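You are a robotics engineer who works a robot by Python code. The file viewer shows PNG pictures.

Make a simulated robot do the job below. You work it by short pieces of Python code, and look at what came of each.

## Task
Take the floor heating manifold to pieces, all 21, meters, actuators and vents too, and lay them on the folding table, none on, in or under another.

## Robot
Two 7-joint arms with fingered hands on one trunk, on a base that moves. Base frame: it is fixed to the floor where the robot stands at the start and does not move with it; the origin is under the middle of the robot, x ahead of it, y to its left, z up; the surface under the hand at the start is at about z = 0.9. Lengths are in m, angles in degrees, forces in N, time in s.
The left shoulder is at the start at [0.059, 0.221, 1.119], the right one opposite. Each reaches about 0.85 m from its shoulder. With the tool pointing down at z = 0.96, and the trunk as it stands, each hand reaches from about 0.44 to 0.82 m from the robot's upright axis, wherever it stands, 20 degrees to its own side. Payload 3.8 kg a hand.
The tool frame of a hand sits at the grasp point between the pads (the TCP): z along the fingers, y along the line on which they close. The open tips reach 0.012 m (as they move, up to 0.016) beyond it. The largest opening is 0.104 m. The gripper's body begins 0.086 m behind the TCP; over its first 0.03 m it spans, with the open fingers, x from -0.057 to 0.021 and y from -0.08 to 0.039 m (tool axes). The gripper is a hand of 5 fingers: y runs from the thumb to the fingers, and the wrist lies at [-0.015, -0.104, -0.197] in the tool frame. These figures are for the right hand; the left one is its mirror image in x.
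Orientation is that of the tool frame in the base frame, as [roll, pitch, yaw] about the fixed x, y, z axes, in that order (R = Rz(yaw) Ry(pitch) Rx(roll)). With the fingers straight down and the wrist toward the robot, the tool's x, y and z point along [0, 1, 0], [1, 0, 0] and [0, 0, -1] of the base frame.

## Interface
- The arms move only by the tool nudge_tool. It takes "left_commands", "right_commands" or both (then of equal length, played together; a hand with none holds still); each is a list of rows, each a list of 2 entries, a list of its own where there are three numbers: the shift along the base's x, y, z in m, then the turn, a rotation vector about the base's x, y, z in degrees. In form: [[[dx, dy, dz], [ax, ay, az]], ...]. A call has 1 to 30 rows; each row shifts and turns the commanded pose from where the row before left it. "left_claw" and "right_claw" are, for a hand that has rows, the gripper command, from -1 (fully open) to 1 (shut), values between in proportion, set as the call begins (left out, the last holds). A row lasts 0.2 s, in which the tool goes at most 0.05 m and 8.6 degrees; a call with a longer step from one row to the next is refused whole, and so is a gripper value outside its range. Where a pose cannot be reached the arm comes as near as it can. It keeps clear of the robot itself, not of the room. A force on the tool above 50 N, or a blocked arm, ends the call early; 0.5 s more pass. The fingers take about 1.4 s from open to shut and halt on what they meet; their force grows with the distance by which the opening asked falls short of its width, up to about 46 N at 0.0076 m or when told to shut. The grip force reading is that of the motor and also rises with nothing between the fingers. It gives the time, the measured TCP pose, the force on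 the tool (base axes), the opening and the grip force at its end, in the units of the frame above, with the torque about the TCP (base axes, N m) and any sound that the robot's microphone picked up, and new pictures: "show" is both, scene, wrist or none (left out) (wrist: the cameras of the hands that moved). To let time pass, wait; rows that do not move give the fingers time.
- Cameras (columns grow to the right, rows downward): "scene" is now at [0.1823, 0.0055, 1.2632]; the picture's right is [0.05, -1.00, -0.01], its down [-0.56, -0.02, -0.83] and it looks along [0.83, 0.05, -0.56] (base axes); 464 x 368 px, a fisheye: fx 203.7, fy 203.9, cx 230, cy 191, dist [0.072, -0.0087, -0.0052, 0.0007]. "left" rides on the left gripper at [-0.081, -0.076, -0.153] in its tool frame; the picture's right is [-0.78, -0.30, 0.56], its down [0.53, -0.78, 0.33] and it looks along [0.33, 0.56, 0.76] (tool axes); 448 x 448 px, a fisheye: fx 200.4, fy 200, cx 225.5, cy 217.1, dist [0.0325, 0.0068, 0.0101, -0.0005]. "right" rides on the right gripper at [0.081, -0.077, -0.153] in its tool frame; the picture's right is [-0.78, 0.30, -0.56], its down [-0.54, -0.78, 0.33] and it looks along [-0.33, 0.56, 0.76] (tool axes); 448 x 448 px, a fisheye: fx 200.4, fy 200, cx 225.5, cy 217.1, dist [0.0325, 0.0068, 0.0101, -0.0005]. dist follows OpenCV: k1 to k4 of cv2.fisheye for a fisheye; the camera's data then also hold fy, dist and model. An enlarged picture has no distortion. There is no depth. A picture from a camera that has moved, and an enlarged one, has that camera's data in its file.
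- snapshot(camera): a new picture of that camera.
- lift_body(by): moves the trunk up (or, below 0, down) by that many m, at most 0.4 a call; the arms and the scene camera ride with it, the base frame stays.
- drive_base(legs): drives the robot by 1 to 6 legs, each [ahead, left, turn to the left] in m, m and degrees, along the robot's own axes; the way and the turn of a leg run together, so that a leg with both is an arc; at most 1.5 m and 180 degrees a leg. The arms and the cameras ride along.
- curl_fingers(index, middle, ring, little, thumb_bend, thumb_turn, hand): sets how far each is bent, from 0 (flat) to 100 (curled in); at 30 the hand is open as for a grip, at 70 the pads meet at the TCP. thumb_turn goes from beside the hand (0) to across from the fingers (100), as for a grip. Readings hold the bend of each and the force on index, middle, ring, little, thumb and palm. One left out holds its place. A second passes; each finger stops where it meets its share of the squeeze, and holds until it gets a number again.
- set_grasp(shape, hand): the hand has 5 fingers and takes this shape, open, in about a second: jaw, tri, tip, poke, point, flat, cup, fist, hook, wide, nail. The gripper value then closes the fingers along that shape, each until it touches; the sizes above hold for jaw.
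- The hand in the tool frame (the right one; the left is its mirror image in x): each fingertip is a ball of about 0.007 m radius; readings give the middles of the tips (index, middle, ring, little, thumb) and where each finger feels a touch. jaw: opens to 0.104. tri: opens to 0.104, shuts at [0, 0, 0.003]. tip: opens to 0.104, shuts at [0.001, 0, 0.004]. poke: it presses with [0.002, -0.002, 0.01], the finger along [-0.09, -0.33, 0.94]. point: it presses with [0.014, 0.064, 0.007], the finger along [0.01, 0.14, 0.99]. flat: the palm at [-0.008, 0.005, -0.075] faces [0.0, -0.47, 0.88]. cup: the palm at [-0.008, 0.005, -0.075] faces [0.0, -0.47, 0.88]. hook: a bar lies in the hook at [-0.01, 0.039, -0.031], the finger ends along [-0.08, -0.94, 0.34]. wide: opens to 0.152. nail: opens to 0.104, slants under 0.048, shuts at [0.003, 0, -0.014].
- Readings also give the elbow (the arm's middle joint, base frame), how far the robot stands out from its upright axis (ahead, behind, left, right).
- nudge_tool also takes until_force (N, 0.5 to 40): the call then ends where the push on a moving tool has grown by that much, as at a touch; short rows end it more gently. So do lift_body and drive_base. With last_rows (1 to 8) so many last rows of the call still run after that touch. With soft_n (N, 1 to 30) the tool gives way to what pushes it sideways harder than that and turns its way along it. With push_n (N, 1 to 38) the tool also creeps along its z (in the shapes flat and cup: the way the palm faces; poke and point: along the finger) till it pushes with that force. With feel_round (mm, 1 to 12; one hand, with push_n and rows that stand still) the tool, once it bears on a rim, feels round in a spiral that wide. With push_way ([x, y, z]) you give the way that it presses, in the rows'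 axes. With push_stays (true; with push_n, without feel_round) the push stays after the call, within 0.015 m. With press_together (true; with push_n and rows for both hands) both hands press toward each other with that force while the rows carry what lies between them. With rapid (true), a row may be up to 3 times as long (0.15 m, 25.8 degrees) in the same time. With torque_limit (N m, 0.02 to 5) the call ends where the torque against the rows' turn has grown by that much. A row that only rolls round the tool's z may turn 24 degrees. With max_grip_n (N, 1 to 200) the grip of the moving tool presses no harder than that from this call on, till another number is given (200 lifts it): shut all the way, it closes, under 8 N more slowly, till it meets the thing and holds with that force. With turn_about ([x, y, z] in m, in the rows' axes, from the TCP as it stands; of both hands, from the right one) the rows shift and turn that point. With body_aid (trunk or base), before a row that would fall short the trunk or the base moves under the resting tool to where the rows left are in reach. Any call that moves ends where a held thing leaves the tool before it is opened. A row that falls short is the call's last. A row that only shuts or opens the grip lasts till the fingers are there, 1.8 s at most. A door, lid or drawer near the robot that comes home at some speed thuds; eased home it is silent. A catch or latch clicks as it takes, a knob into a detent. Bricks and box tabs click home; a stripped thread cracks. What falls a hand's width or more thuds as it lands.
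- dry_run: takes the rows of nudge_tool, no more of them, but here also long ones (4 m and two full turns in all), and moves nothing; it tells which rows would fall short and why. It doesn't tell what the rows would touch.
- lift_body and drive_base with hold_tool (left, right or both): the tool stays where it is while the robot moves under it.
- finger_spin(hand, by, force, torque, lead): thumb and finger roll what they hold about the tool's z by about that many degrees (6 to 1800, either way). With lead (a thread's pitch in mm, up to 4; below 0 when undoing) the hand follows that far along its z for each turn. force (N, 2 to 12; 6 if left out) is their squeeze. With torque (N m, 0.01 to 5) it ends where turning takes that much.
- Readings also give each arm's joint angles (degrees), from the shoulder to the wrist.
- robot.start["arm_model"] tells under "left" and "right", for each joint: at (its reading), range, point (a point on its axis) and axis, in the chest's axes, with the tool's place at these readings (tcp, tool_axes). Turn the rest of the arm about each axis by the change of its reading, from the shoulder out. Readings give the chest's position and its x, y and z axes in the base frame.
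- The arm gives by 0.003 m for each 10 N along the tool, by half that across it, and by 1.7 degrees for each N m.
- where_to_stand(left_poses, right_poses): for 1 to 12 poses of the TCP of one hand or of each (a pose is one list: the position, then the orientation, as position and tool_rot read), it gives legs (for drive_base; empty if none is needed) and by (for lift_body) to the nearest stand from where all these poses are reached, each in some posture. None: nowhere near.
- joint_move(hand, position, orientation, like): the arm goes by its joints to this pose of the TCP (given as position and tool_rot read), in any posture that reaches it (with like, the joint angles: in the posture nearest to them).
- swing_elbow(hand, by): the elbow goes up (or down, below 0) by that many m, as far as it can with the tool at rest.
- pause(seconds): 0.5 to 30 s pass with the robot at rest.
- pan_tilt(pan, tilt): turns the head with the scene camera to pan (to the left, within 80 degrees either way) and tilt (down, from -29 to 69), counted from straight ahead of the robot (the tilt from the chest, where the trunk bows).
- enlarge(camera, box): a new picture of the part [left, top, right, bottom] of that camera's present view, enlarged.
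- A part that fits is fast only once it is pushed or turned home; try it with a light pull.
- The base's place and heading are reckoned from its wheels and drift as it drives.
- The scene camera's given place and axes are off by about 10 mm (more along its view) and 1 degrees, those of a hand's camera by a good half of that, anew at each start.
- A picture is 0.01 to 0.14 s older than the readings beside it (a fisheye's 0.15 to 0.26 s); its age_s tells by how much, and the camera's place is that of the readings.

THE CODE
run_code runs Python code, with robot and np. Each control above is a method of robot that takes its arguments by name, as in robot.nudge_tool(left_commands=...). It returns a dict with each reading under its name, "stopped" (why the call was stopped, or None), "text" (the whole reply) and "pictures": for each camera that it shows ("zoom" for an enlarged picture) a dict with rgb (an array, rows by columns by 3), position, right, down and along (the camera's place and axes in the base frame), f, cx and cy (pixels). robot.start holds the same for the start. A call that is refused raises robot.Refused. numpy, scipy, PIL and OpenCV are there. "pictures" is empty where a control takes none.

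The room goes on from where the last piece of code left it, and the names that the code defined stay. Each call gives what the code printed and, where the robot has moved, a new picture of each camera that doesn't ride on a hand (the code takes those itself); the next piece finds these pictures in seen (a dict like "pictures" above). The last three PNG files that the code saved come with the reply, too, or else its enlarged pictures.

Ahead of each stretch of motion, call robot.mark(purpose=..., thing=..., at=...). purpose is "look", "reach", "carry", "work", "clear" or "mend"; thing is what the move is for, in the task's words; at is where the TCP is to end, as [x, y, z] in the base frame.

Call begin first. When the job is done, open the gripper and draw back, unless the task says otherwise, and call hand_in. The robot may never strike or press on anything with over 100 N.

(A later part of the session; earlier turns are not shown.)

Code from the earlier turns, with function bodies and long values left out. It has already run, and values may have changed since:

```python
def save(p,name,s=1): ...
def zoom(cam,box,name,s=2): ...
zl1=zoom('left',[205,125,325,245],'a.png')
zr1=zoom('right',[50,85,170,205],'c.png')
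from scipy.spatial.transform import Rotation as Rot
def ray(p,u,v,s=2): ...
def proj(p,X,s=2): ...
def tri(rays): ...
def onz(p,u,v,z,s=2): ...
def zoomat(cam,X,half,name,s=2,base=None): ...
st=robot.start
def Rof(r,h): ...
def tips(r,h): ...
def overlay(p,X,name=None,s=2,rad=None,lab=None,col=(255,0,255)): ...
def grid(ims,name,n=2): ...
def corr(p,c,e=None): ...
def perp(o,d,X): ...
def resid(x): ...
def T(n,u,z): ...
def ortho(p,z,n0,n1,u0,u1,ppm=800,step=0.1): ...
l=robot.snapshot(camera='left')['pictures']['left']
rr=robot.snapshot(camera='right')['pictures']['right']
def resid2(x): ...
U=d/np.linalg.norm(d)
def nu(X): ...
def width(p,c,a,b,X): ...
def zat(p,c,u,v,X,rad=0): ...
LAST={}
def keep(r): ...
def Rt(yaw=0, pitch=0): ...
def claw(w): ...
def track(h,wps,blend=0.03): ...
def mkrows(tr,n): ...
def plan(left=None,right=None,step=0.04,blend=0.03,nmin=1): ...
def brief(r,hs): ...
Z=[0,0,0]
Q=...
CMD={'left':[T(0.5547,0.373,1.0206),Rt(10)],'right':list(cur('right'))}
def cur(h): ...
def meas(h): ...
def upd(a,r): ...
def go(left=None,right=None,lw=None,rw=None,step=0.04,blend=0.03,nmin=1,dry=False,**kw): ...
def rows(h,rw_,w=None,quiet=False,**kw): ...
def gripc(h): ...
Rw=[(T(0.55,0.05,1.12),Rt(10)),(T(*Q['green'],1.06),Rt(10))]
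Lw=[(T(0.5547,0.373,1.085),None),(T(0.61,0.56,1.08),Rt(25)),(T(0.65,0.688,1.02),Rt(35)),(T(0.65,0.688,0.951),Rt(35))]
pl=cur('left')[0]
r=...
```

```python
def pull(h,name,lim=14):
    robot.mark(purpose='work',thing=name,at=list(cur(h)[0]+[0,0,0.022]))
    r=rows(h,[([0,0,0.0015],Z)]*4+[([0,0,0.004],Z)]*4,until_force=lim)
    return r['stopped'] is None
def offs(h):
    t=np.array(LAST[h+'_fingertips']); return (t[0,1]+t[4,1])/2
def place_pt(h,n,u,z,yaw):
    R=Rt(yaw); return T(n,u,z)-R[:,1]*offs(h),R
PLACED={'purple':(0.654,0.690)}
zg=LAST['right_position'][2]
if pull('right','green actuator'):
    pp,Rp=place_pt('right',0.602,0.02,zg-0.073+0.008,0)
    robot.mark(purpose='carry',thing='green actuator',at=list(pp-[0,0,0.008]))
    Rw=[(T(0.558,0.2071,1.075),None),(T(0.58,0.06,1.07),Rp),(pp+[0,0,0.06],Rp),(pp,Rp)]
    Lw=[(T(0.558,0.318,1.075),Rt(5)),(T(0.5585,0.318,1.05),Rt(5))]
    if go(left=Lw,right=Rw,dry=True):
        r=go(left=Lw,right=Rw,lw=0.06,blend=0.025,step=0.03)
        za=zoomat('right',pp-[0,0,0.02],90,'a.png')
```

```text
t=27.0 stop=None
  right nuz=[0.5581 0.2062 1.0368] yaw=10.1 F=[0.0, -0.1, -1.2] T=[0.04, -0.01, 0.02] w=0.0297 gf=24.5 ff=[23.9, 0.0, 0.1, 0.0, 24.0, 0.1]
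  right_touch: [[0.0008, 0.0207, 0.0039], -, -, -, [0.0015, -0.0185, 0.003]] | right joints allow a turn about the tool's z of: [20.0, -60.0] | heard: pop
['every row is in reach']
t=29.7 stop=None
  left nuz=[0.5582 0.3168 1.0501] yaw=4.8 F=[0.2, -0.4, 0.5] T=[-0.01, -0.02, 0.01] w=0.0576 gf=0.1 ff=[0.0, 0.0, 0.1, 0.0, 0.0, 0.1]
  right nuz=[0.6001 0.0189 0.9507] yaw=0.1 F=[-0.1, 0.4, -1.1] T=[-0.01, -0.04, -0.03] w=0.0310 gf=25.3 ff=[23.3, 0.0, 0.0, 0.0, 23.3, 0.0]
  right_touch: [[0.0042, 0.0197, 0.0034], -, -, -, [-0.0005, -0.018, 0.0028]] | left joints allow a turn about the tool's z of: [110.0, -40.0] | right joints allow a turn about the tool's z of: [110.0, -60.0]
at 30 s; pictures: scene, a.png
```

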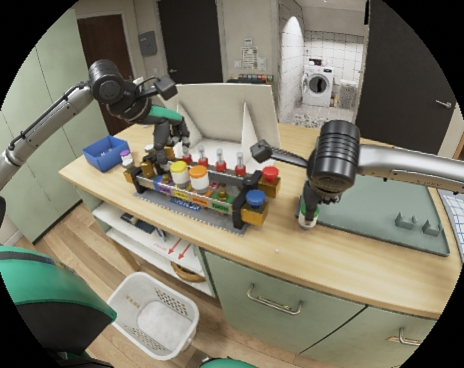

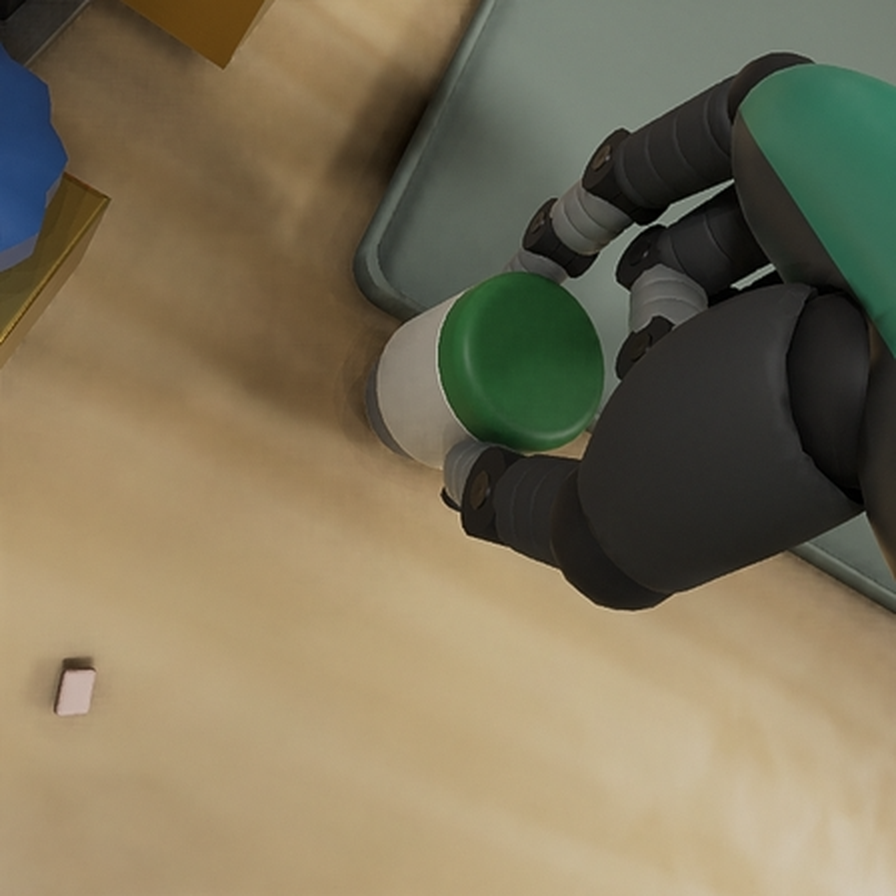

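```python
zr_=corr(za,'r')
print('tray edge',nu(onz(zr_,400,318,0.902)),nu(onz(zr_,850,590,0.902)),nu(onz(zr_,355,265,0.908)),nu(onz(zr_,480,10,0.908)),'crumb',nu(onz(zr_,75,690,0.903)))
def setdown(h,depth=0.014,f=2.5):
    r=rows(h,[([0,0,-0.002],Z)]*int(round(depth/0.002)),until_force=f,quiet=True); print('  down',h,nu(meas(h)[0]),'touch' if r['stopped'] else 'NO TOUCH',r[h+'_ft_force'],gripc(h)); return r['stopped'] is not None
edge=nu(onz(zr_,400,318,0.902))[0]
if edge>0.62:
    if setdown('right'):
        PLACED['green']=tuple(gripc('right')[:2])
        robot.mark(purpose='reach',thing='yellow actuator',at=list(T(*Q['yellow'],1.014)))
        pr=cur('right')[0]
        r=go(right=[(pr,None)],left=[(T(0.5585,0.318,1.014),None)],rw=0.056,step=0.012,nmin=4)
        r=go(right=[(pr+[0,0,0.08],None),(T(0.56,0.03,1.075),Rt(10))],left=[(cur('left')[0],None)],lw=0,max_grip_n=25,step=0.025); print(gripc('left'))
```

```text
tray edge [0.622  0.0342 0.902 ] [ 0.6227 -0.169   0.902 ] [0.6256 0.0542 0.908 ] [0.7353 0.0555 0.908 ] crumb [0.5155 0.0646 0.903 ]
  down right [0.6016 0.0204 0.9439] touch [0.6, -0.2, -0.8] [0.6012 0.0236 0.9403]
t=32.7 stop=None
  left nuz=[0.5579 0.3167 1.0134] yaw=4.9 F=[0.7, -0.8, 1.1] T=[0.0, -0.01, 0.0] w=0.0576 gf=0.1 ff=[0.0, 0.1, 0.0, 0.0, 0.0, 0.1]
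  right nuz=[0.6021 0.0174 0.9429] yaw=0.1 F=[-0.5, 0.2, 0.1] T=[-0.01, 0.05, 0.03] w=0.0577 gf=0.0 ff=[0.0, 0.0, 0.1, 0.1, 0.0, 0.1]
  left joints allow a turn about the tool's z of: [120.0, -50.0] | right joints allow a turn about the tool's z of: [110.0, -60.0]
t=34.4 stop=None
  left nuz=[0.558  0.3166 1.0132] yaw=4.8 F=[-0.5, -0.1, -0.4] T=[-0.02, 0.03, 0.01] w=0.0349 gf=18.6 ff=[15.1, 0.1, 0.0, 0.0, 15.6, 0.1]
  right nuz=[0.5581 0.0288 1.0719] yaw=9.8 F=[0.0, -0.2, -0.2] T=[0.0, -0.02, 0.02] w=0.0579 gf=0.0 ff=[0.0, 0.0, 0.0, 0.1, 0.0, 0.1]
  left_touch: [[0.0006, 0.0205, 0.0041], -, -, -, [-0.0005, -0.0179, 0.0031]] | left joints allow a turn about the tool's z of: [120.0, -50.0] | right joints allow a turn about the tool's z of: [110.0, -50.0]
[0.559  0.3158 1.0099]
at 34 s; pictures: scene
```

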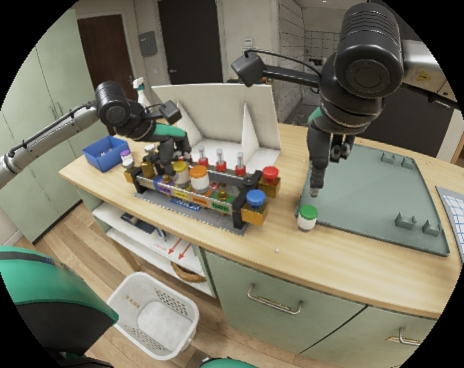

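```python
def handover(hp,hg,wopen,gpt,after,gname,fmax=25,step=0.012,up=0.08):
    # hp lets go and rises while hg goes down and grips
    robot.mark(purpose='reach',thing=gname,at=list(gpt))
    p=cur(hp)[0]
    go(**{hp:[(p,None)],hg:[(gpt,None)],hp[0]+'w':wopen},step=step,nmin=4)
    r=go(**{hp:[(p+[0,0,up],None)]+after,hg:[(cur(hg)[0],None)],hg[0]+'w':0},max_grip_n=fmax,step=0.025,nmin=7); print('  grip',gripc(hg),'off',offs(hg))
    return r
zg=LAST['left_position'][2]
if pull('left','yellow actuator'):
    pp,Rp=place_pt('left',0.715,0.643,zg-0.073+0.008,30)
    robot.mark(purpose='carry',thing='yellow actuator',at=list(pp-[0,0,0.008]))
    Lw=[(T(0.558,0.318,1.09),None),(T(0.63,0.57,1.085),Rt(25)),(pp+[0,0,0.075],Rp),(pp,Rp)]
    Rw=[(T(0.558,0.2,1.075),Rt(15)),(T(0.558,0.2626,1.075),Rt(15)),(T(0.558,0.2626,1.05),Rt(15))]
    if go(left=Lw,right=Rw,dry=True):
        r=go(left=Lw,right=Rw,rw=0.06,blend=0.025,step=0.035)
        if setdown('left'):
            PLACED['yellow']=tuple(gripc('left')[:2])
            handover('left','right',0.056,T(0.558,0.2626,1.013),[(T(0.62,0.6,1.07),Rt(20))],'orange actuator')
            zb=zoomat('scene',T(0.68,0.66,0.95),25,'b.png')
```

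```text
t=36.4 stop=None
  left nuz=[0.5596 0.318  1.0358] yaw=4.8 F=[-0.5, -0.9, -0.2] T=[0.01, 0.0, 0.03] w=0.0303 gf=24.8 ff=[22.3, 0.1, 0.1, 0.0, 22.8, 0.1]
  left_touch: [[0.0016, 0.0209, 0.004], -, -, -, [0.0002, -0.0174, 0.003]] | left joints allow a turn about the tool's z of: [120.0, -40.0] | heard: pop
['right hand would fall short: row 11, 12 (row 11: joint 2 at its end (1 is at the shoulder); short by 0.006 m and 0.0 degrees; no clear posture reaches the last pose from here; it does with the base 0.071 m ahead and 0.071 to the left; it does with the tool turned by [15.0, -1.0, 0.0] degrees about the base axes; with body_aid the robot looks for a place from which the rows are in reach)']
at 36 s; pictures: scene
```

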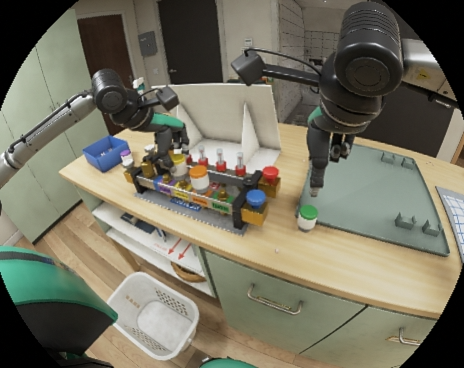

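```python
def reach(h,wps):
    a=plan(**{h:wps}); t=robot.dry_run(**a)['text'].split('\n')[0]; return 'ok' if t.startswith('every') else t[23:140]
for k in('orange','m4','m3'):
    for yaw in(15,25,35,45):
        print(k,yaw,reach('right',[(T(*Q[k],1.09),Rt(yaw)),(T(*Q[k],1.01),Rt(yaw))]))
```

```text
orange 15 hort: row 6 (row 6: joint 2 at its end (1 is at the shoulder); short by 0.018 m and 1.0 degrees; no clear posture rea
orange 25 ok
orange 35 ok
orange 45 ok
m4 15 ok
m4 25 ok
m4 35 ok
m4 45 ok
m3 15 hort: row 6, 7 (row 6: joint 2 at its end (1 is at the shoulder); short by 0.028 m and 1.0 degrees; no clear posture 
m3 25 hort: row 6, 7 (row 6: joint 2 at its end (1 is at the shoulder); short by 0.019 m and 1.0 degrees; no clear posture 
m3 35 hort: row 6, 7 (row 6: joint 2 at its end (1 is at the shoulder); short by 0.011 m and 1.0 degrees; no clear posture 
m3 45 hort: row 6, 7 (row 6: joint 2 at its end (1 is at the shoulder); short by 0.007 m and 1.0 degrees; no clear posture
at 36 s; pictures: scene
```

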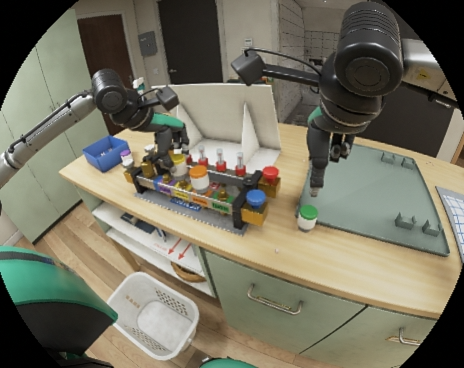

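```python
Rw=[(T(0.558,0.2,1.075),Rt(28)),(T(0.558,0.2626,1.075),Rt(30)),(T(0.558,0.2626,1.05),Rt(30))]
if go(left=Lw,right=Rw,dry=True):
    r=go(left=Lw,right=Rw,rw=0.06,blend=0.025,step=0.035)
    if setdown('left'):
        PLACED['yellow']=tuple(gripc('left')[:2])
        handover('left','right',0.056,T(0.558,0.2626,1.013),[(T(0.62,0.6,1.07),Rt(20))],'orange actuator')
        zb=zoomat('scene',T(0.68,0.66,0.95),25,'b.png')
```

```text
['every row is in reach']
t=40.0 stop=None
  left nuz=[0.7143 0.6415 0.9468] yaw=29.8 F=[-0.2, 0.2, -0.9] T=[0.02, -0.02, 0.04] w=0.0298 gf=24.7 ff=[24.6, 0.1, 0.0, 0.1, 24.2, 0.0]
  right nuz=[0.5586 0.2609 1.0491] yaw=29.8 F=[0.3, 0.3, 0.7] T=[0.0, 0.02, 0.01] w=0.0626 gf=0.1 ff=[0.1, 0.1, 0.0, 0.0, 0.0, 0.0]
  left_touch: [[-0.0046, 0.0201, 0.0046], -, -, -, [-0.0007, -0.0175, 0.0026]] | left joints allow a turn about the tool's z of: [10.0, -40.0] | right joints allow a turn about the tool's z of: [0.0, -30.0]
  down left [0.7135 0.6424 0.9414] touch [-0.1, 0.3, 0.4] [0.7165 0.6382 0.9393]
t=42.9 stop=None
  left nuz=[0.7135 0.6426 0.9414] yaw=29.8 F=[-0.1, 0.4, 0.3] T=[0.01, 0.0, 0.01] w=0.0554 gf=0.1 ff=[0.1, 0.0, 0.0, 0.0, 0.0, 0.1]
  right nuz=[0.5586 0.2624 1.0119] yaw=29.8 F=[-0.6, -0.4, 0.5] T=[0.0, 0.0, 0.0] w=0.0626 gf=0.0 ff=[0.0, 0.0, 0.1, 0.0, 0.0, 0.1]
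  left joints allow a turn about the tool's z of: [10.0, -50.0] | right joints allow a turn about the tool's z of: [0.0, -40.0]
t=45.1 stop=None
  left nuz=[0.6226 0.5998 1.0717] yaw=20.1 F=[0.4, 0.3, 0.3] T=[0.01, -0.03, 0.0] w=0.0565 gf=0.1 ff=[0.0, 0.0, 0.0, 0.0, 0.0, 0.1]
  right nuz=[0.5599 0.2626 1.0115] yaw=29.8 F=[0.9, -0.8, 0.3] T=[-0.01, -0.05, 0.0] w=0.0297 gf=24.6 ff=[25.6, 0.0, 0.0, 0.1, 23.9, 0.0]
  right_touch: [[-0.0002, 0.0208, 0.0042], -, -, -, [0.0, -0.0191, 0.0025]] | left joints allow a turn about the tool's z of: [40.0, -80.0] | right joints allow a turn about the tool's z of: [0.0, -40.0]
  grip [0.5603 0.2628 1.0079] off 0.00045000000000000075
at 45 s; pictures: scene, b.png
```

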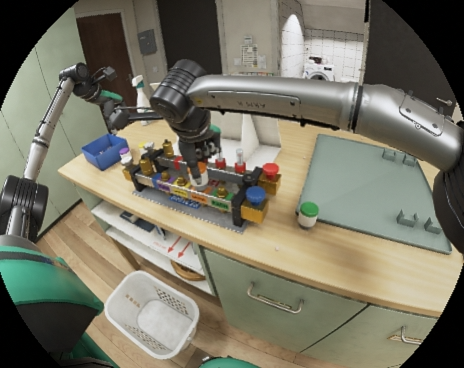

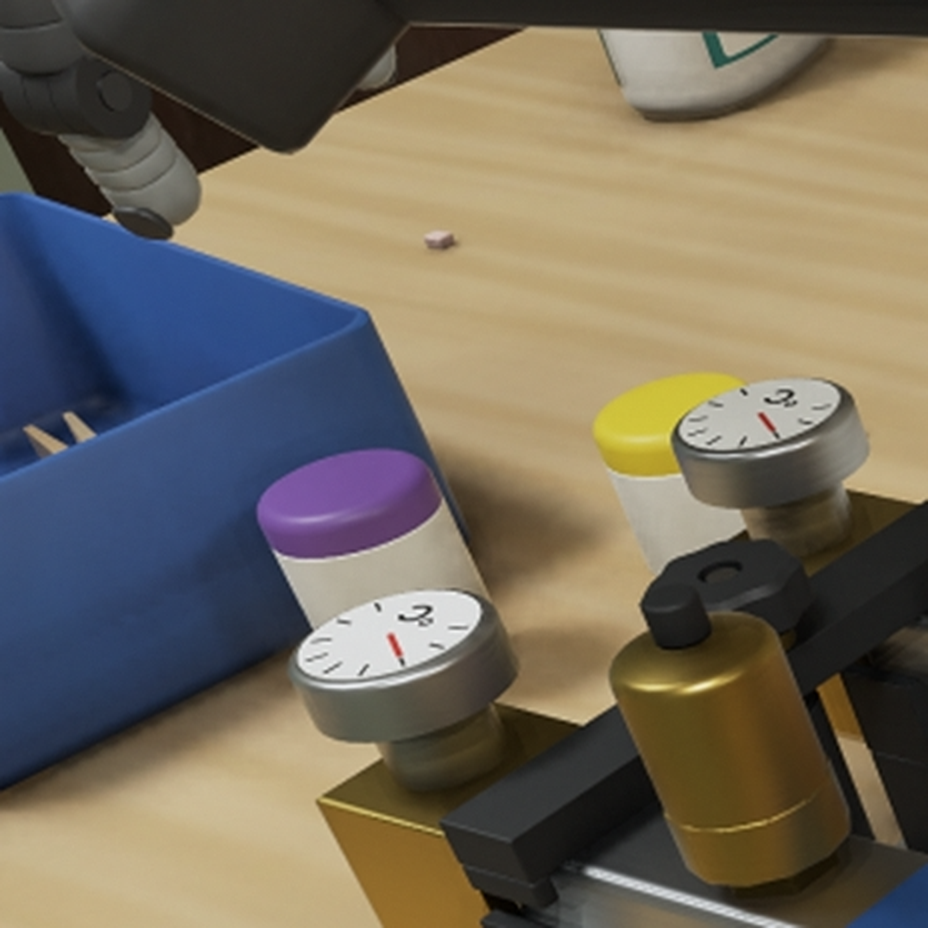

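```python
print(LAST['chest position'],LAST['trunk travel left (down, up)'],LAST['robot x, y, heading'])
zg=LAST['right_position'][2]
if pull('right','orange actuator'):
    pp,Rp=place_pt('right',0.599,-0.032,zg-0.073+0.008,0)
    robot.mark(purpose='carry',thing='orange actuator',at=list(pp-[0,0,0.008]))
    Rw=[(T(0.558,0.255,1.075),None),(T(0.58,0.01,1.07),Rp),(pp+[0,0,0.07],Rp),(pp,Rp)]
    Lw=[(T(0.64,0.42,1.07),Rt(5)),(T(0.654,0.3741,1.065),Rt(5)),(T(0.654,0.3741,1.04),Rt(5))]
    if go(left=Lw,right=Rw,dry=True):
        r=go(left=Lw,right=Rw,lw=0.036,blend=0.025,step=0.03)
        za=zoomat('left',T(*Q['m1'],1.01),70,None); overlay(corr(za,'l'),np.vstack([tips(LAST,'left'),T(*Q['m1'],1.03),T(*Q['m1'],0.991)]),'a.png')
        if setdown('right'):
            PLACED['orange']=tuple(gripc('right')[:2])
            handover('right','left',0.056,T(0.654,0.3741,1.008),[(T(0.58,0.0,1.06),Rt(10))],'flow meter',fmax=12)
            zb=zoomat('scene',T(*Q['m1'],1.01),30,'b.png')
```

```text
[0.1094, -0.0743, 1.1219] [-0.201, 0.256] [0.0893, -0.0674, -19.7]
t=47.2 stop=None
  right nuz=[0.5602 0.2617 1.0339] yaw=29.8 F=[-0.6, 0.9, -0.3] T=[-0.02, -0.02, 0.0] w=0.0291 gf=25.3 ff=[24.4, 0.0, 0.0, 0.1, 24.4, 0.0]
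  right_touch: [[0.0002, 0.0211, 0.0032], -, -, -, [0.0002, -0.0193, 0.0026]] | right joints allow a turn about the tool's z of: [0.0, -30.0] | heard: pop
['every row is in reach']
t=50.8 stop=None
  left nuz=[0.6529 0.3738 1.0412] yaw=4.9 F=[0.0, 0.2, -0.1] T=[-0.01, 0.0, 0.0] w=0.0371 gf=0.0 ff=[0.1, 0.1, 0.0, 0.0, 0.0, 0.0]
  right nuz=[ 0.5976 -0.0304  0.9436] yaw=0.1 F=[-0.4, 1.1, -0.6] T=[-0.01, -0.03, -0.03] w=0.0290 gf=25.0 ff=[24.0, 0.1, 0.0, 0.1, 23.8, 0.1]
  right_touch: [[-0.0004, 0.0191, 0.004], -, -, -, [0.0024, -0.0196, 0.0033]] | left joints allow a turn about the tool's z of: [90.0, -130.0] | right joints allow a turn about the tool's z of: [300.0, -60.0]
  down right [ 0.5999 -0.0323  0.9397] touch [0.3, 0.8, 0.3] [ 0.6003 -0.0323  0.9364]
t=53.5 stop=None
  left nuz=[0.652  0.3715 1.009 ] yaw=5.0 F=[0.6, 0.3, -0.7] T=[0.02, -0.02, -0.01] w=0.0371 gf=0.0 ff=[0.0, 0.0, 0.0, 0.0, 0.1, 0.1]
  right nuz=[ 0.6    -0.0322  0.9399] yaw=0.1 F=[-0.7, -1.3, -0.4] T=[0.05, -0.01, 0.02] w=0.0545 gf=0.0 ff=[0.0, 0.0, 0.1, 0.0, 0.0, 0.0]
  left joints allow a turn about the tool's z of: [100.0, -140.0] | right joints allow a turn about the tool's z of: [300.0, -60.0]
t=55.4 stop=None
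  left nuz=[0.6524 0.3712 1.009 ] yaw=4.9 F=[0.4, -0.8, 0.3] T=[-0.02, -0.05, -0.01] w=0.0124 gf=5.7 ff=[4.0, 0.1, 0.0, 0.0, 3.3, 0.0]
  right nuz=[ 0.5798 -0.0014  1.0595] yaw=9.5 F=[0.1, 0.0, 0.8] T=[0.02, 0.01, 0.0] w=0.0559 gf=0.0 ff=[0.0, 0.0, 0.1, 0.1, 0.1, 0.0]
  left_touch: [[0.0016, 0.0095, 0.0051], -, -, -, [0.0023, -0.0048, 0.0027]] | left joints allow a turn about the tool's z of: [100.0, -140.0] | right joints allow a turn about the tool's z of: [120.0, -50.0]
  grip [0.6537 0.3707 1.005 ] off 0.0013
at 55 s; pictures: scene, a.png, b.png
```

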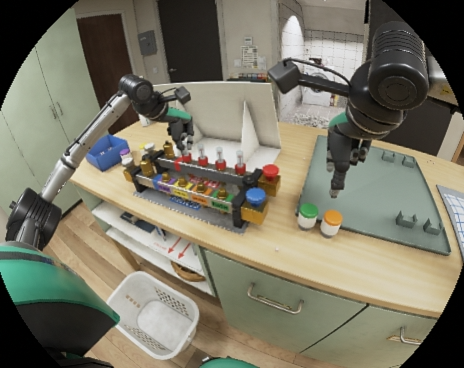

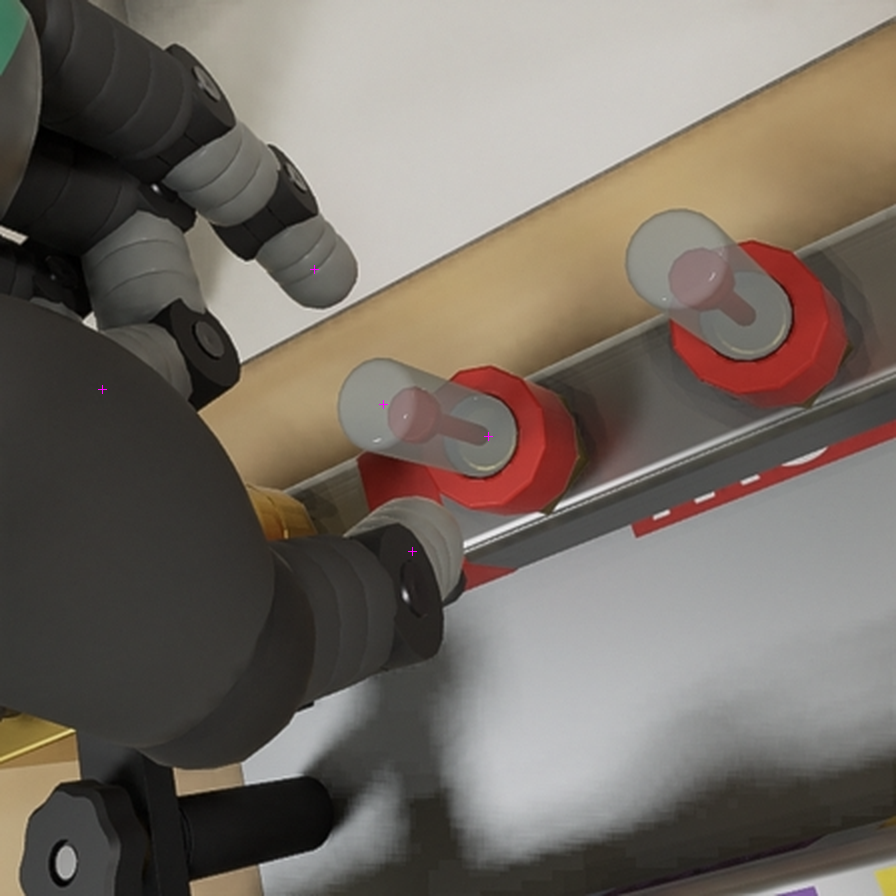

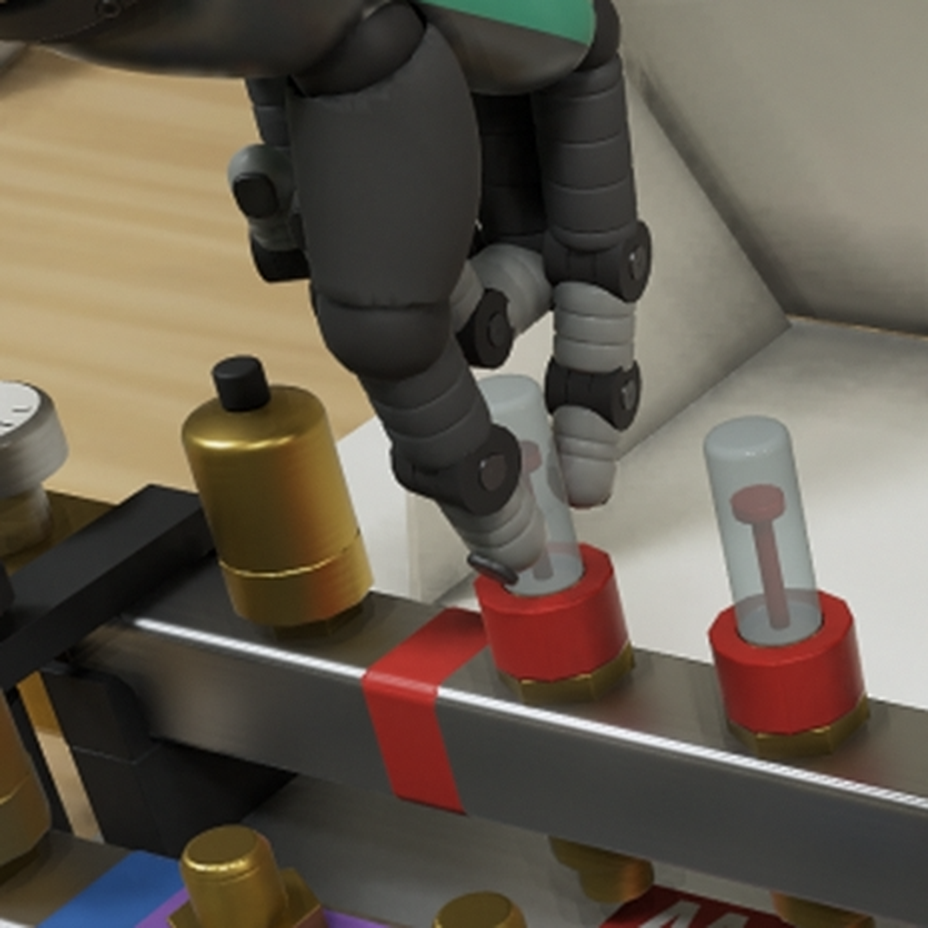

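```python
r=rows('left',[(U*0.0015,Z)]*2+[(Z,Z)]); print(r['left_fingertips'],gripc('left'))
robot.mark(purpose='work',thing='flow meter',at=list(T(*Q['m1'],1.03)))
r=rows('left',[([0,0,0.001],Z)]*8,until_force=8); print(r['left_fingertips'])
zb=zoomat('scene',T(*Q['m1'],1.01),30,'b.png')
```

```text
t=56.5 stop=None
  left nuz=[0.6533 0.373  1.0087] yaw=4.6 F=[-0.7, -6.1, -0.3] T=[-0.03, 0.0, -0.04] w=0.0094 gf=12.5 ff=[12.3, 0.0, 0.0, 0.0, 10.5, 0.0]
  left_touch: [[0.0008, 0.0091, 0.0039], -, -, -, [0.001, -0.0048, 0.0032]] | left joints allow a turn about the tool's z of: [100.0, -140.0]
[[-0.0003, 0.0132, 0.0035], [0.0083, -0.0023, -0.0581], [0.0253, -0.0064, -0.0648], [0.0367, -0.006, -0.0696], [-0.0011, -0.0103, 0.0027]] [0.6548 0.3724 1.0056]
t=58.4 stop=stopped in row 7 (left hand): the force on the tool changed by as much as was asked; the commanded pose now lies on the row's line, as far along as the tool got
  left nuz=[0.6528 0.373  1.0088] yaw=4.7 F=[0.3, -4.1, -0.2] T=[-0.06, -0.01, -0.04] w=0.0095 gf=12.3 ff=[10.6, 0.1, 0.0, 0.0, 9.7, 0.0]
  left_touch: [[0.0009, 0.0103, 0.0047], -, -, -, [0.0011, -0.005, 0.0029]] | left joints allow a turn about the tool's z of: [100.0, -140.0] | stopped in row 7 (left hand): the force on the tool changed by as much as was asked; the commanded pose now lies on the row's line, as far along as the tool got
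[[-0.0003, 0.0132, 0.0035], [0.0073, -0.0012, -0.0592], [0.0241, -0.0037, -0.0663], [0.0376, -0.0054, -0.0712], [-0.0011, -0.0103, 0.0027]]
at 58 s; pictures: scene, b.png
```

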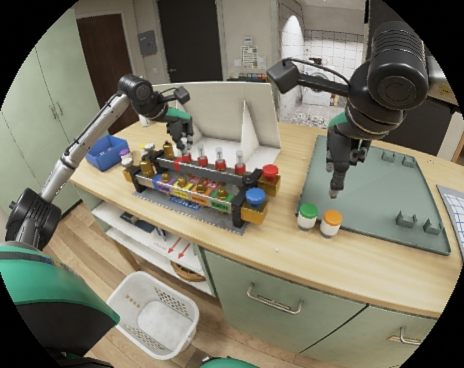

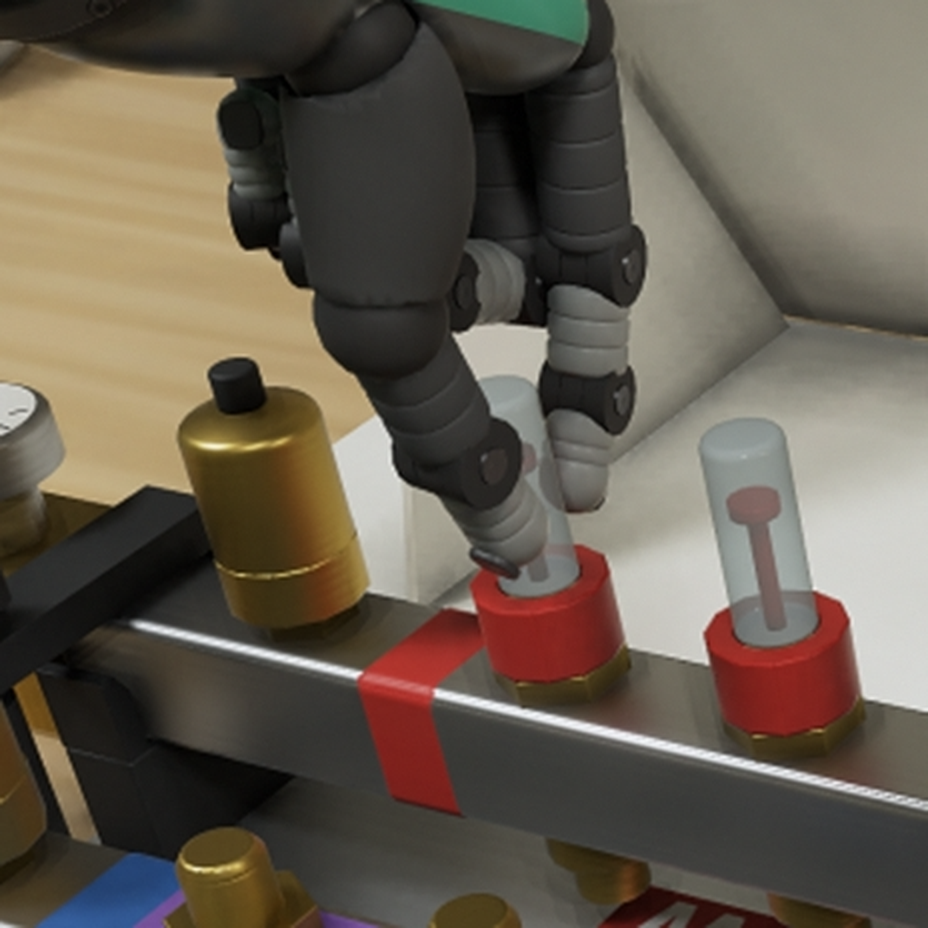

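```python
r=rows('left',[(-U*0.001,Z)])
r=keep(robot.finger_spin(hand='left',by=-360,force=7,lead=-1.5,torque=0.12)); brief(r,['left']); CMD['left']=list(meas('left')); print(r['left_fingertips'])
zb=zoomat('scene',T(*Q['m1'],1.01),30,'b.png')
```

```text
t=58.8 stop=None
  left nuz=[0.6528 0.373  1.0087] yaw=4.5 F=[0.4, -3.9, -0.8] T=[0.01, -0.02, 0.0] w=0.0095 gf=11.9 ff=[10.8, 0.1, 0.0, 0.0, 9.7, 0.0]
  left_touch: [[0.0005, 0.0098, 0.0043], -, -, -, [0.001, -0.0052, 0.0031]] | left joints allow a turn about the tool's z of: [100.0, -140.0]
t=125.9 stop=the grip shut on nothing
  left nuz=[0.6571 0.3882 1.0121] yaw=4.2 F=[13.1, 1.2, -3.8] T=[0.03, 0.0, 0.09] w=0.0046 gf=6.1 ff=[0.1, 0.1, 0.0, 0.0, 0.0, 0.0]
  left_mean force: [5.16, 3.16, 0.01] | right_mean force: [-0.05, 0.11, 0.04] | fingers rolled: -300.0 | strokes: 7 | stopped: the grip shut on nothing
[[-0.0031, 0.0051, 0.0007], [0.0096, -0.0003, -0.0525], [0.0251, -0.0069, -0.0615], [0.0356, -0.007, -0.0674], [0.0052, 0.0104, -0.0045]]
at 126 s; pictures: scene, b.png
```

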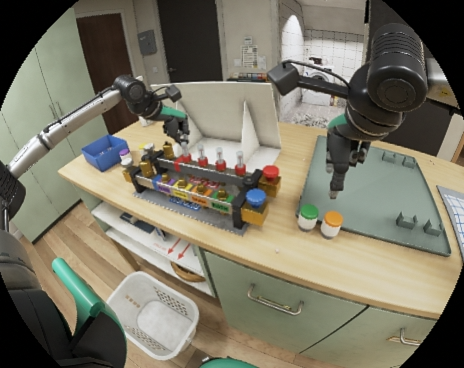

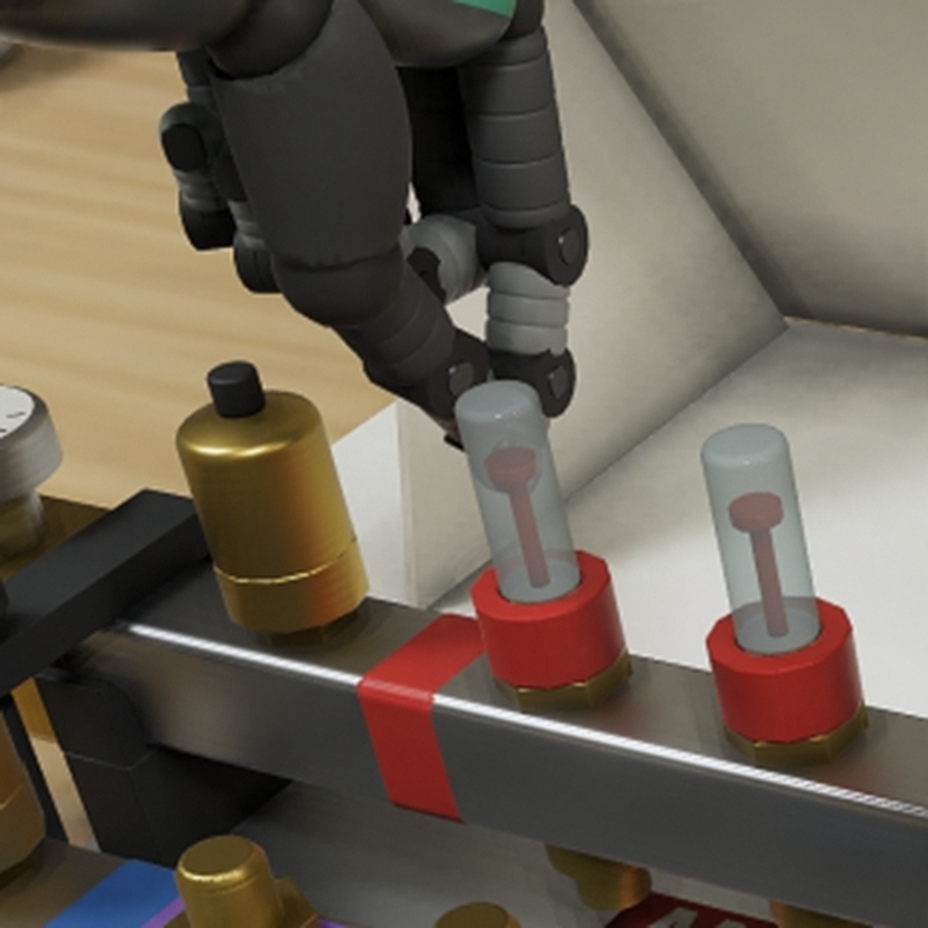

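```python
za_before=za
robot.mark(purpose='mend',thing='flow meter',at=list(T(0.654,0.3745,1.048)))
r=rows('left',[(U*0.004,Z),(U*0.002+np.array([0,0,0.006]),Z)])
r=go(left=[(T(0.657,0.394,1.045),None),(T(0.654,0.3745,1.048),Rt(5))],lw=0.045,step=0.012,blend=0.01)
za=zoomat('left',T(*Q['m1'],1.0),60,None); print(LAST['left_joint angles'],LAST['left_elbow'],LAST['chest position'])
def top(p,c,n,u,z,h=0.025,px=450):
    return ortho(corr(p,c),z,n-h,n+h,u-h,u+h,ppm=px/(2*h),step=1)
grid([top(za_before,'l',*Q['m1'],0.991),top(za,'l',*Q['m1'],0.991),top(za_before,'l',*Q['m2'],0.991),top(za,'l',*Q['m2'],0.991)],'a.png')
save(za,'b.png',2)
zb=zoomat('scene',T(*Q['m1'],0.99),16,'c.png')
```

```text
t=126.6 stop=stopped in row 1 (left hand): the held thing left the tool; the commanded pose is now the measured one
  left nuz=[0.6584 0.3901 1.013 ] yaw=4.2 F=[6.4, 3.2, -1.3] T=[-0.01, 0.02, 0.03] w=0.0043 gf=23.0 ff=[0.1, 0.0, 0.1, 0.0, 0.0, 0.0]
  left joints allow a turn about the tool's z of: [110.0, -140.0] | stopped in row 1 (left hand): the held thing left the tool; the commanded pose is now the measured one
t=128.6 stop=None
  left nuz=[0.6503 0.3714 1.0466] yaw=4.9 F=[0.7, -0.7, 1.2] T=[-0.01, 0.01, 0.02] w=0.0436 gf=0.1 ff=[0.0, 0.1, 0.0, 0.1, 0.1, 0.0]
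  left joints allow a turn about the tool's z of: [110.0, -130.0]
  !! cmd-meas left [0.0037 0.0031 0.0014]
[143.0, 79.5, -117.5, 101.2, 83.3, -69.9, 27.6] [0.3782, 0.3659, 1.1612] [0.1065, -0.0735, 1.1265]
at 129 s; pictures: scene, a.png, b.png, c.png
```

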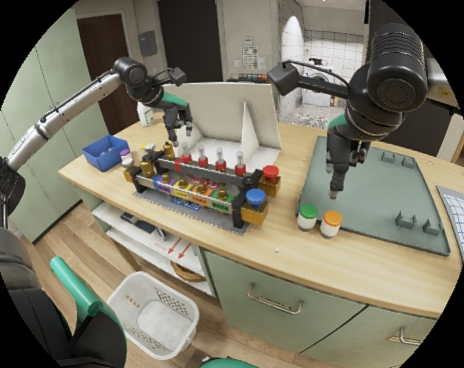

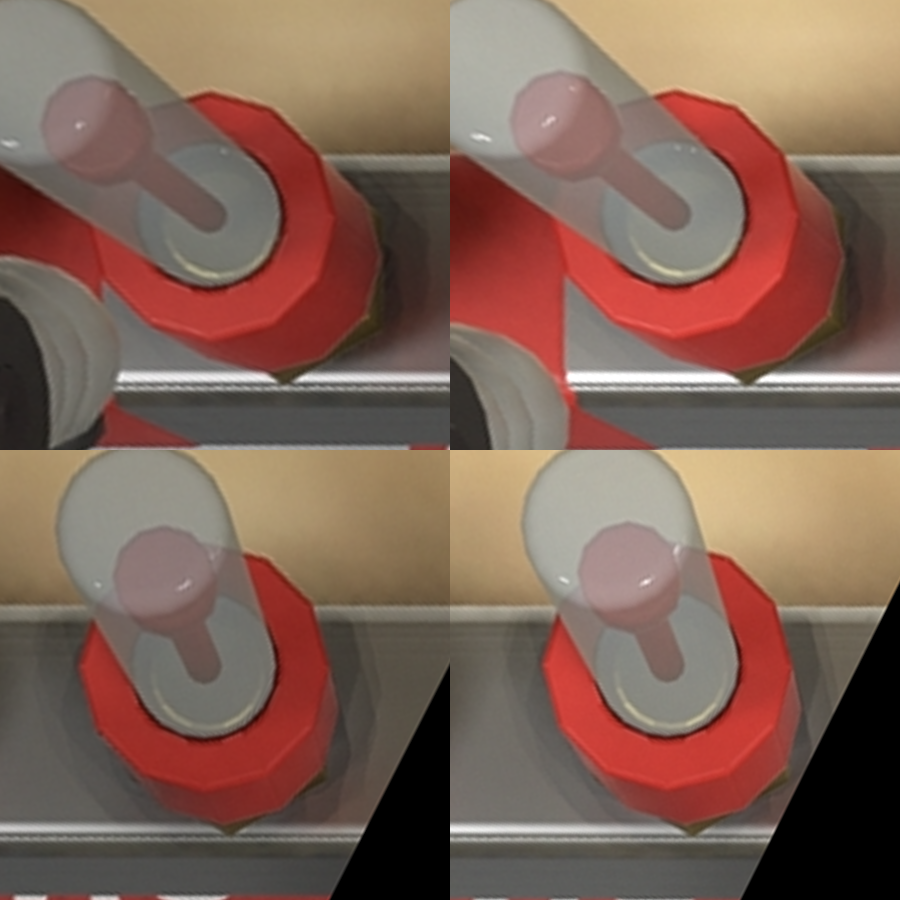

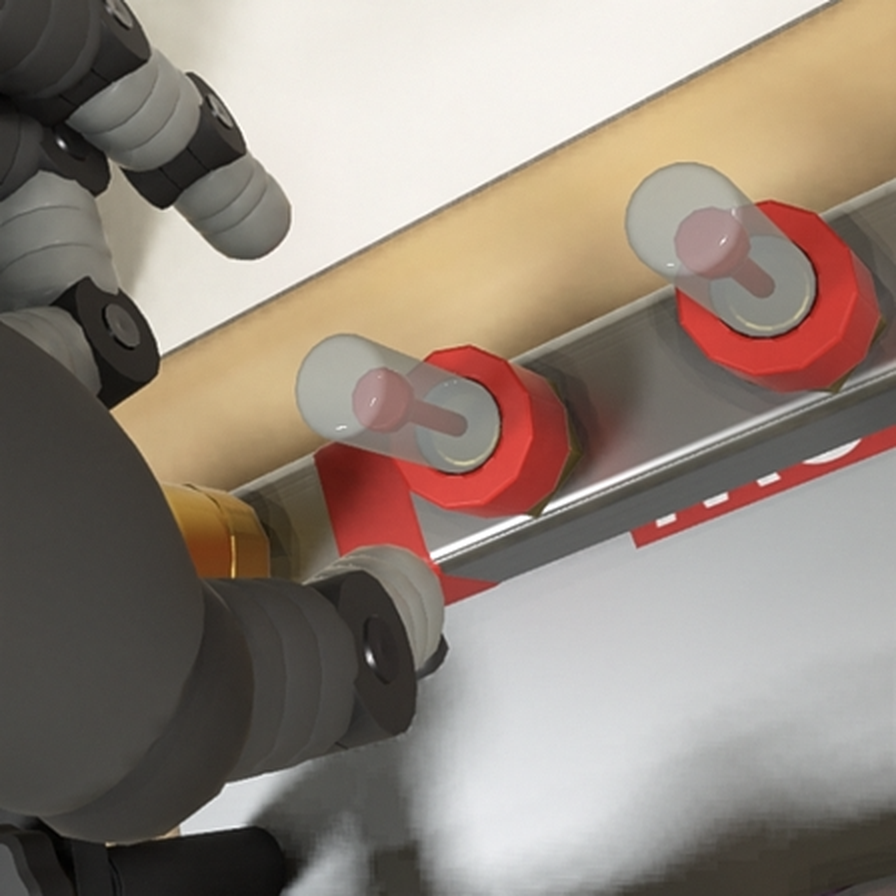

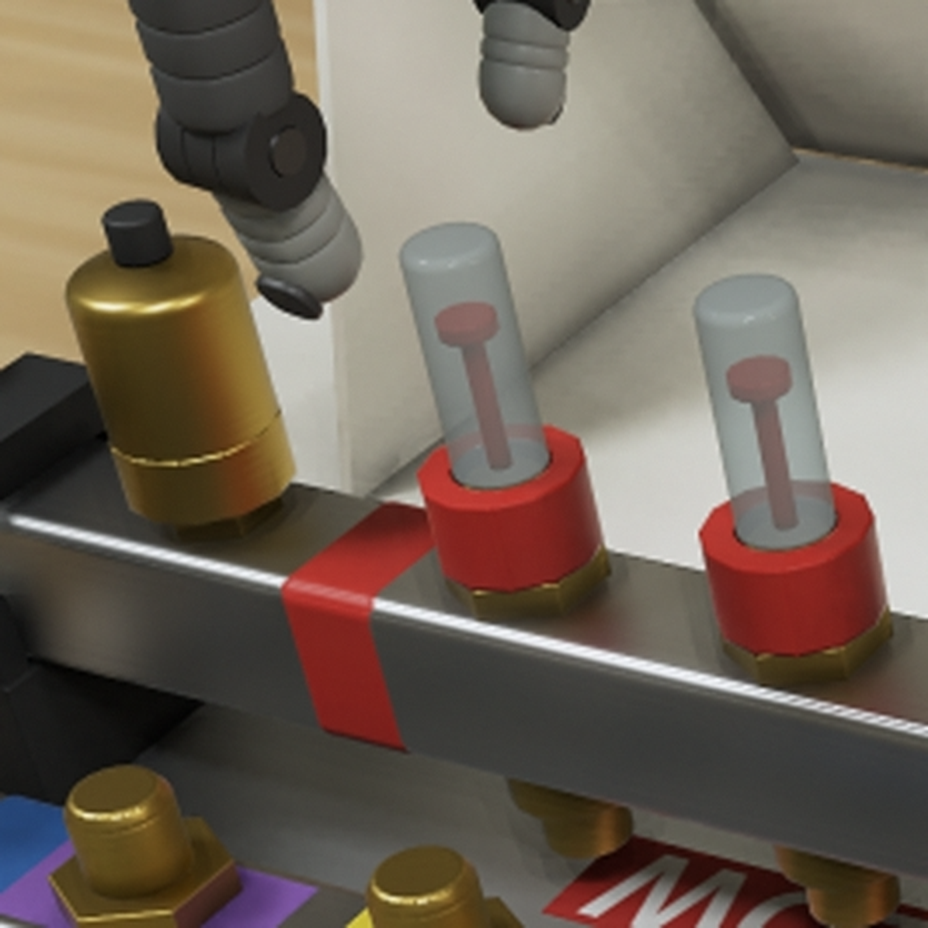

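```python
MOUNT={}
for h,p in(('left',l),('right',rr)): pass
def _mount(h):
    p=robot.snapshot(camera=h)['pictures'][h]; return p
# nominal mounts from the start pictures
for h,p in(('left',zl1),('right',zr1)):
    R=Rof(st,h); MOUNT[h]=(R.T@(p['position']-np.array(st[h+'_position'])),R.T@np.stack([p['right'],p['down'],p['along']],1))
def rest(h):
    p=robot.snapshot(camera=h)['pictures'][h]; A=np.stack([p['right'],p['down'],p['along']],1)
    R=Rot.from_matrix(A@np.linalg.inv(MOUNT[h][1])).as_matrix(); return p['position']-R@MOUNT[h][0],R
print(nu(rest('left')[0]),nu(meas('left')[0]),nu(cur('left')[0]))
def bias(h): return cur(h)[0]-rest(h)[0]
def grip(h,gpt,fmax,other=None):
    d=gpt-rest(h)[0]; d=np.clip(d,-0.005,0.005)
    r=rows(h,[(d,Z)]+[(Z,Z)]*5,w=0,max_grip_n=fmax); print('  grip',gripc(h),'corr',nu(d)); return r
g=T(0.654,0.4410,1.006); b=bias('left')
robot.mark(purpose='reach',thing='air vent',at=list(g))
r=go(left=[(T(0.654,0.441,1.052)+b,Rt(10)),(g+b,Rt(10))],lw=0.048,step=0.018,blend=0.012)
r=grip('left',g,25)
robot.mark(purpose='work',thing='air vent',at=list(g+[0,0,0.02]))
r=rows('left',[([0,0,0.001],Z)]*10,until_force=14); print(r['left_fingertips'])
zb=zoomat('scene',T(*Q['ventF'],1.0),26,'b.png')
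```

```text
[0.6492 0.3724 1.0472] [0.6503 0.3714 1.0466] [0.654  0.3745 1.048 ]
t=130.6 stop=None
  left nuz=[0.6552 0.4409 1.0069] yaw=10.0 F=[-0.3, 0.4, 0.3] T=[-0.02, -0.02, 0.02] w=0.0464 gf=0.1 ff=[0.0, 0.1, 0.0, 0.0, 0.1, 0.0]
  left joints allow a turn about the tool's z of: [100.0, -140.0]
t=132.9 stop=None
  left nuz=[0.655  0.4405 1.007 ] yaw=10.0 F=[1.4, -2.7, -0.2] T=[-0.03, -0.08, 0.08] w=0.0197 gf=24.8 ff=[22.8, 0.0, 0.0, 0.1, 22.2, 0.1]
  left_mean force: [1.2, -1.99, 0.07] | left_touch: [[-0.0005, 0.0146, 0.0035], -, -, -, [0.0, -0.0124, 0.0023]] | right_mean force: [-0.04, -0.04, -0.18] | left joints allow a turn about the tool's z of: [100.0, -140.0]
  grip [0.6558 0.4393 1.0034] corr [-0.0009 -0.0001  0.0001]
t=135.6 stop=stopped in row 10 (left hand): the force on the tool changed by as much as was asked; the commanded pose now lies on the row's line, as far along as the tool got
  left nuz=[0.6555 0.4396 1.007 ] yaw=9.9 F=[-0.8, -1.2, -6.5] T=[0.0, -0.02, -0.03] w=0.0174 gf=24.9 ff=[22.7, 0.0, 0.1, 0.0, 22.5, 0.0]
  left_touch: [[0.0007, 0.0131, 0.0042], -, -, -, [0.0014, -0.0137, 0.0027]] | left joints allow a turn about the tool's z of: [100.0, -140.0] | stopped in row 10 (left hand): the force on the tool changed by as much as was asked; the commanded pose now lies on the row's line, as far along as the tool got
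[[-0.0003, 0.0163, 0.0038], [0.0091, -0.0019, -0.0588], [0.0253, -0.0041, -0.0643], [0.0362, -0.005, -0.0702], [-0.001, -0.0173, 0.0033]]
at 136 s; pictures: scene, b.png
```

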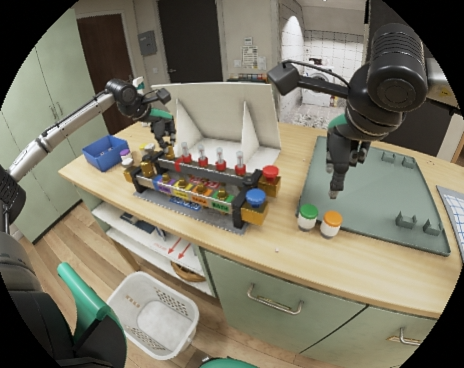

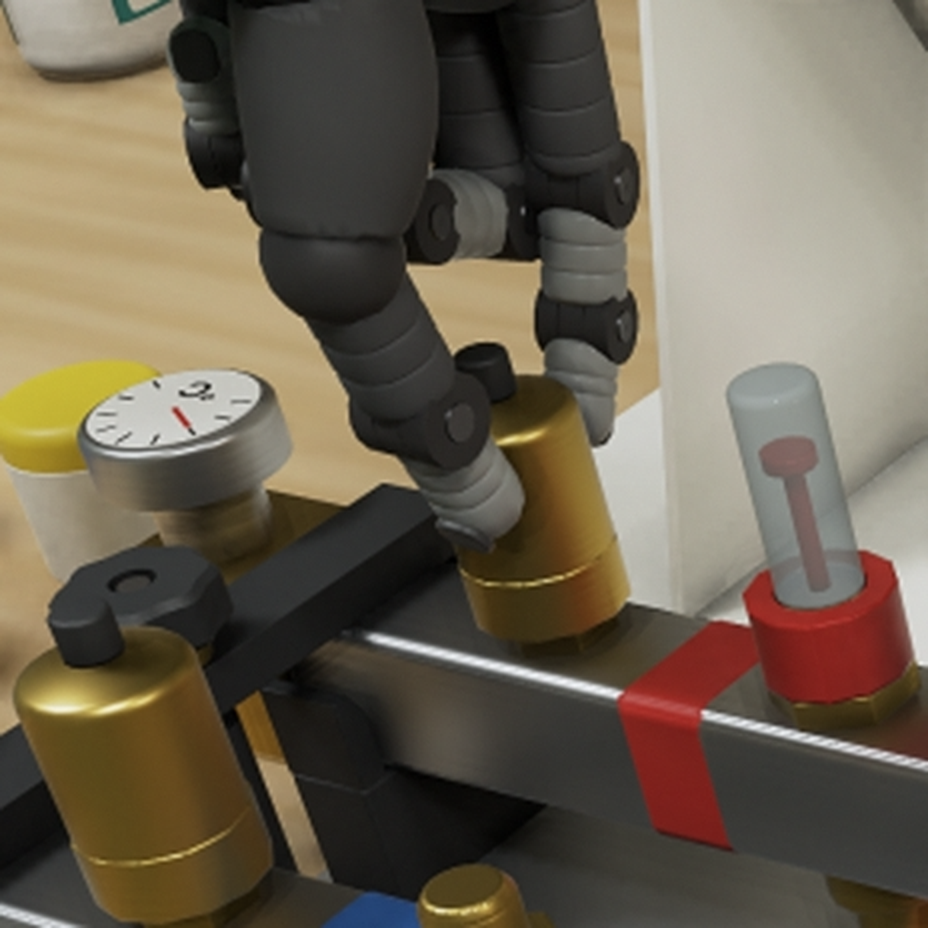

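```python
r=rows('left',[([0,0,-0.0006],[0,0,2])]*2+[(Z,[0,0,4])]*7,torque_limit=0.35); print(r['left_fingertips'])
zb=zoomat('scene',T(*Q['ventF'],1.0),26,'b.png')
```

```text
t=138.2 stop=None
  left nuz=[0.6626 0.439  1.0088] yaw=41.4 F=[16.0, -7.9, 0.1] T=[-0.03, 0.0, -0.11] w=0.0090 gf=25.0 ff=[29.4, 0.1, 0.1, 0.0, 0.0, 0.0]
  left_touch: [[-0.001, 0.0066, 0.002], -, -, -, -] | left joints allow a turn about the tool's z of: [130.0, -100.0]
  !! cmd-meas left [-0.0072  0.0006 -0.003 ]
[[-0.0019, 0.0084, 0.0031], [0.0091, -0.0019, -0.0588], [0.0253, -0.0041, -0.0643], [0.0362, -0.005, -0.0702], [-0.0096, 0.0059, -0.0039]]
at 138 s; pictures: scene, b.png
```

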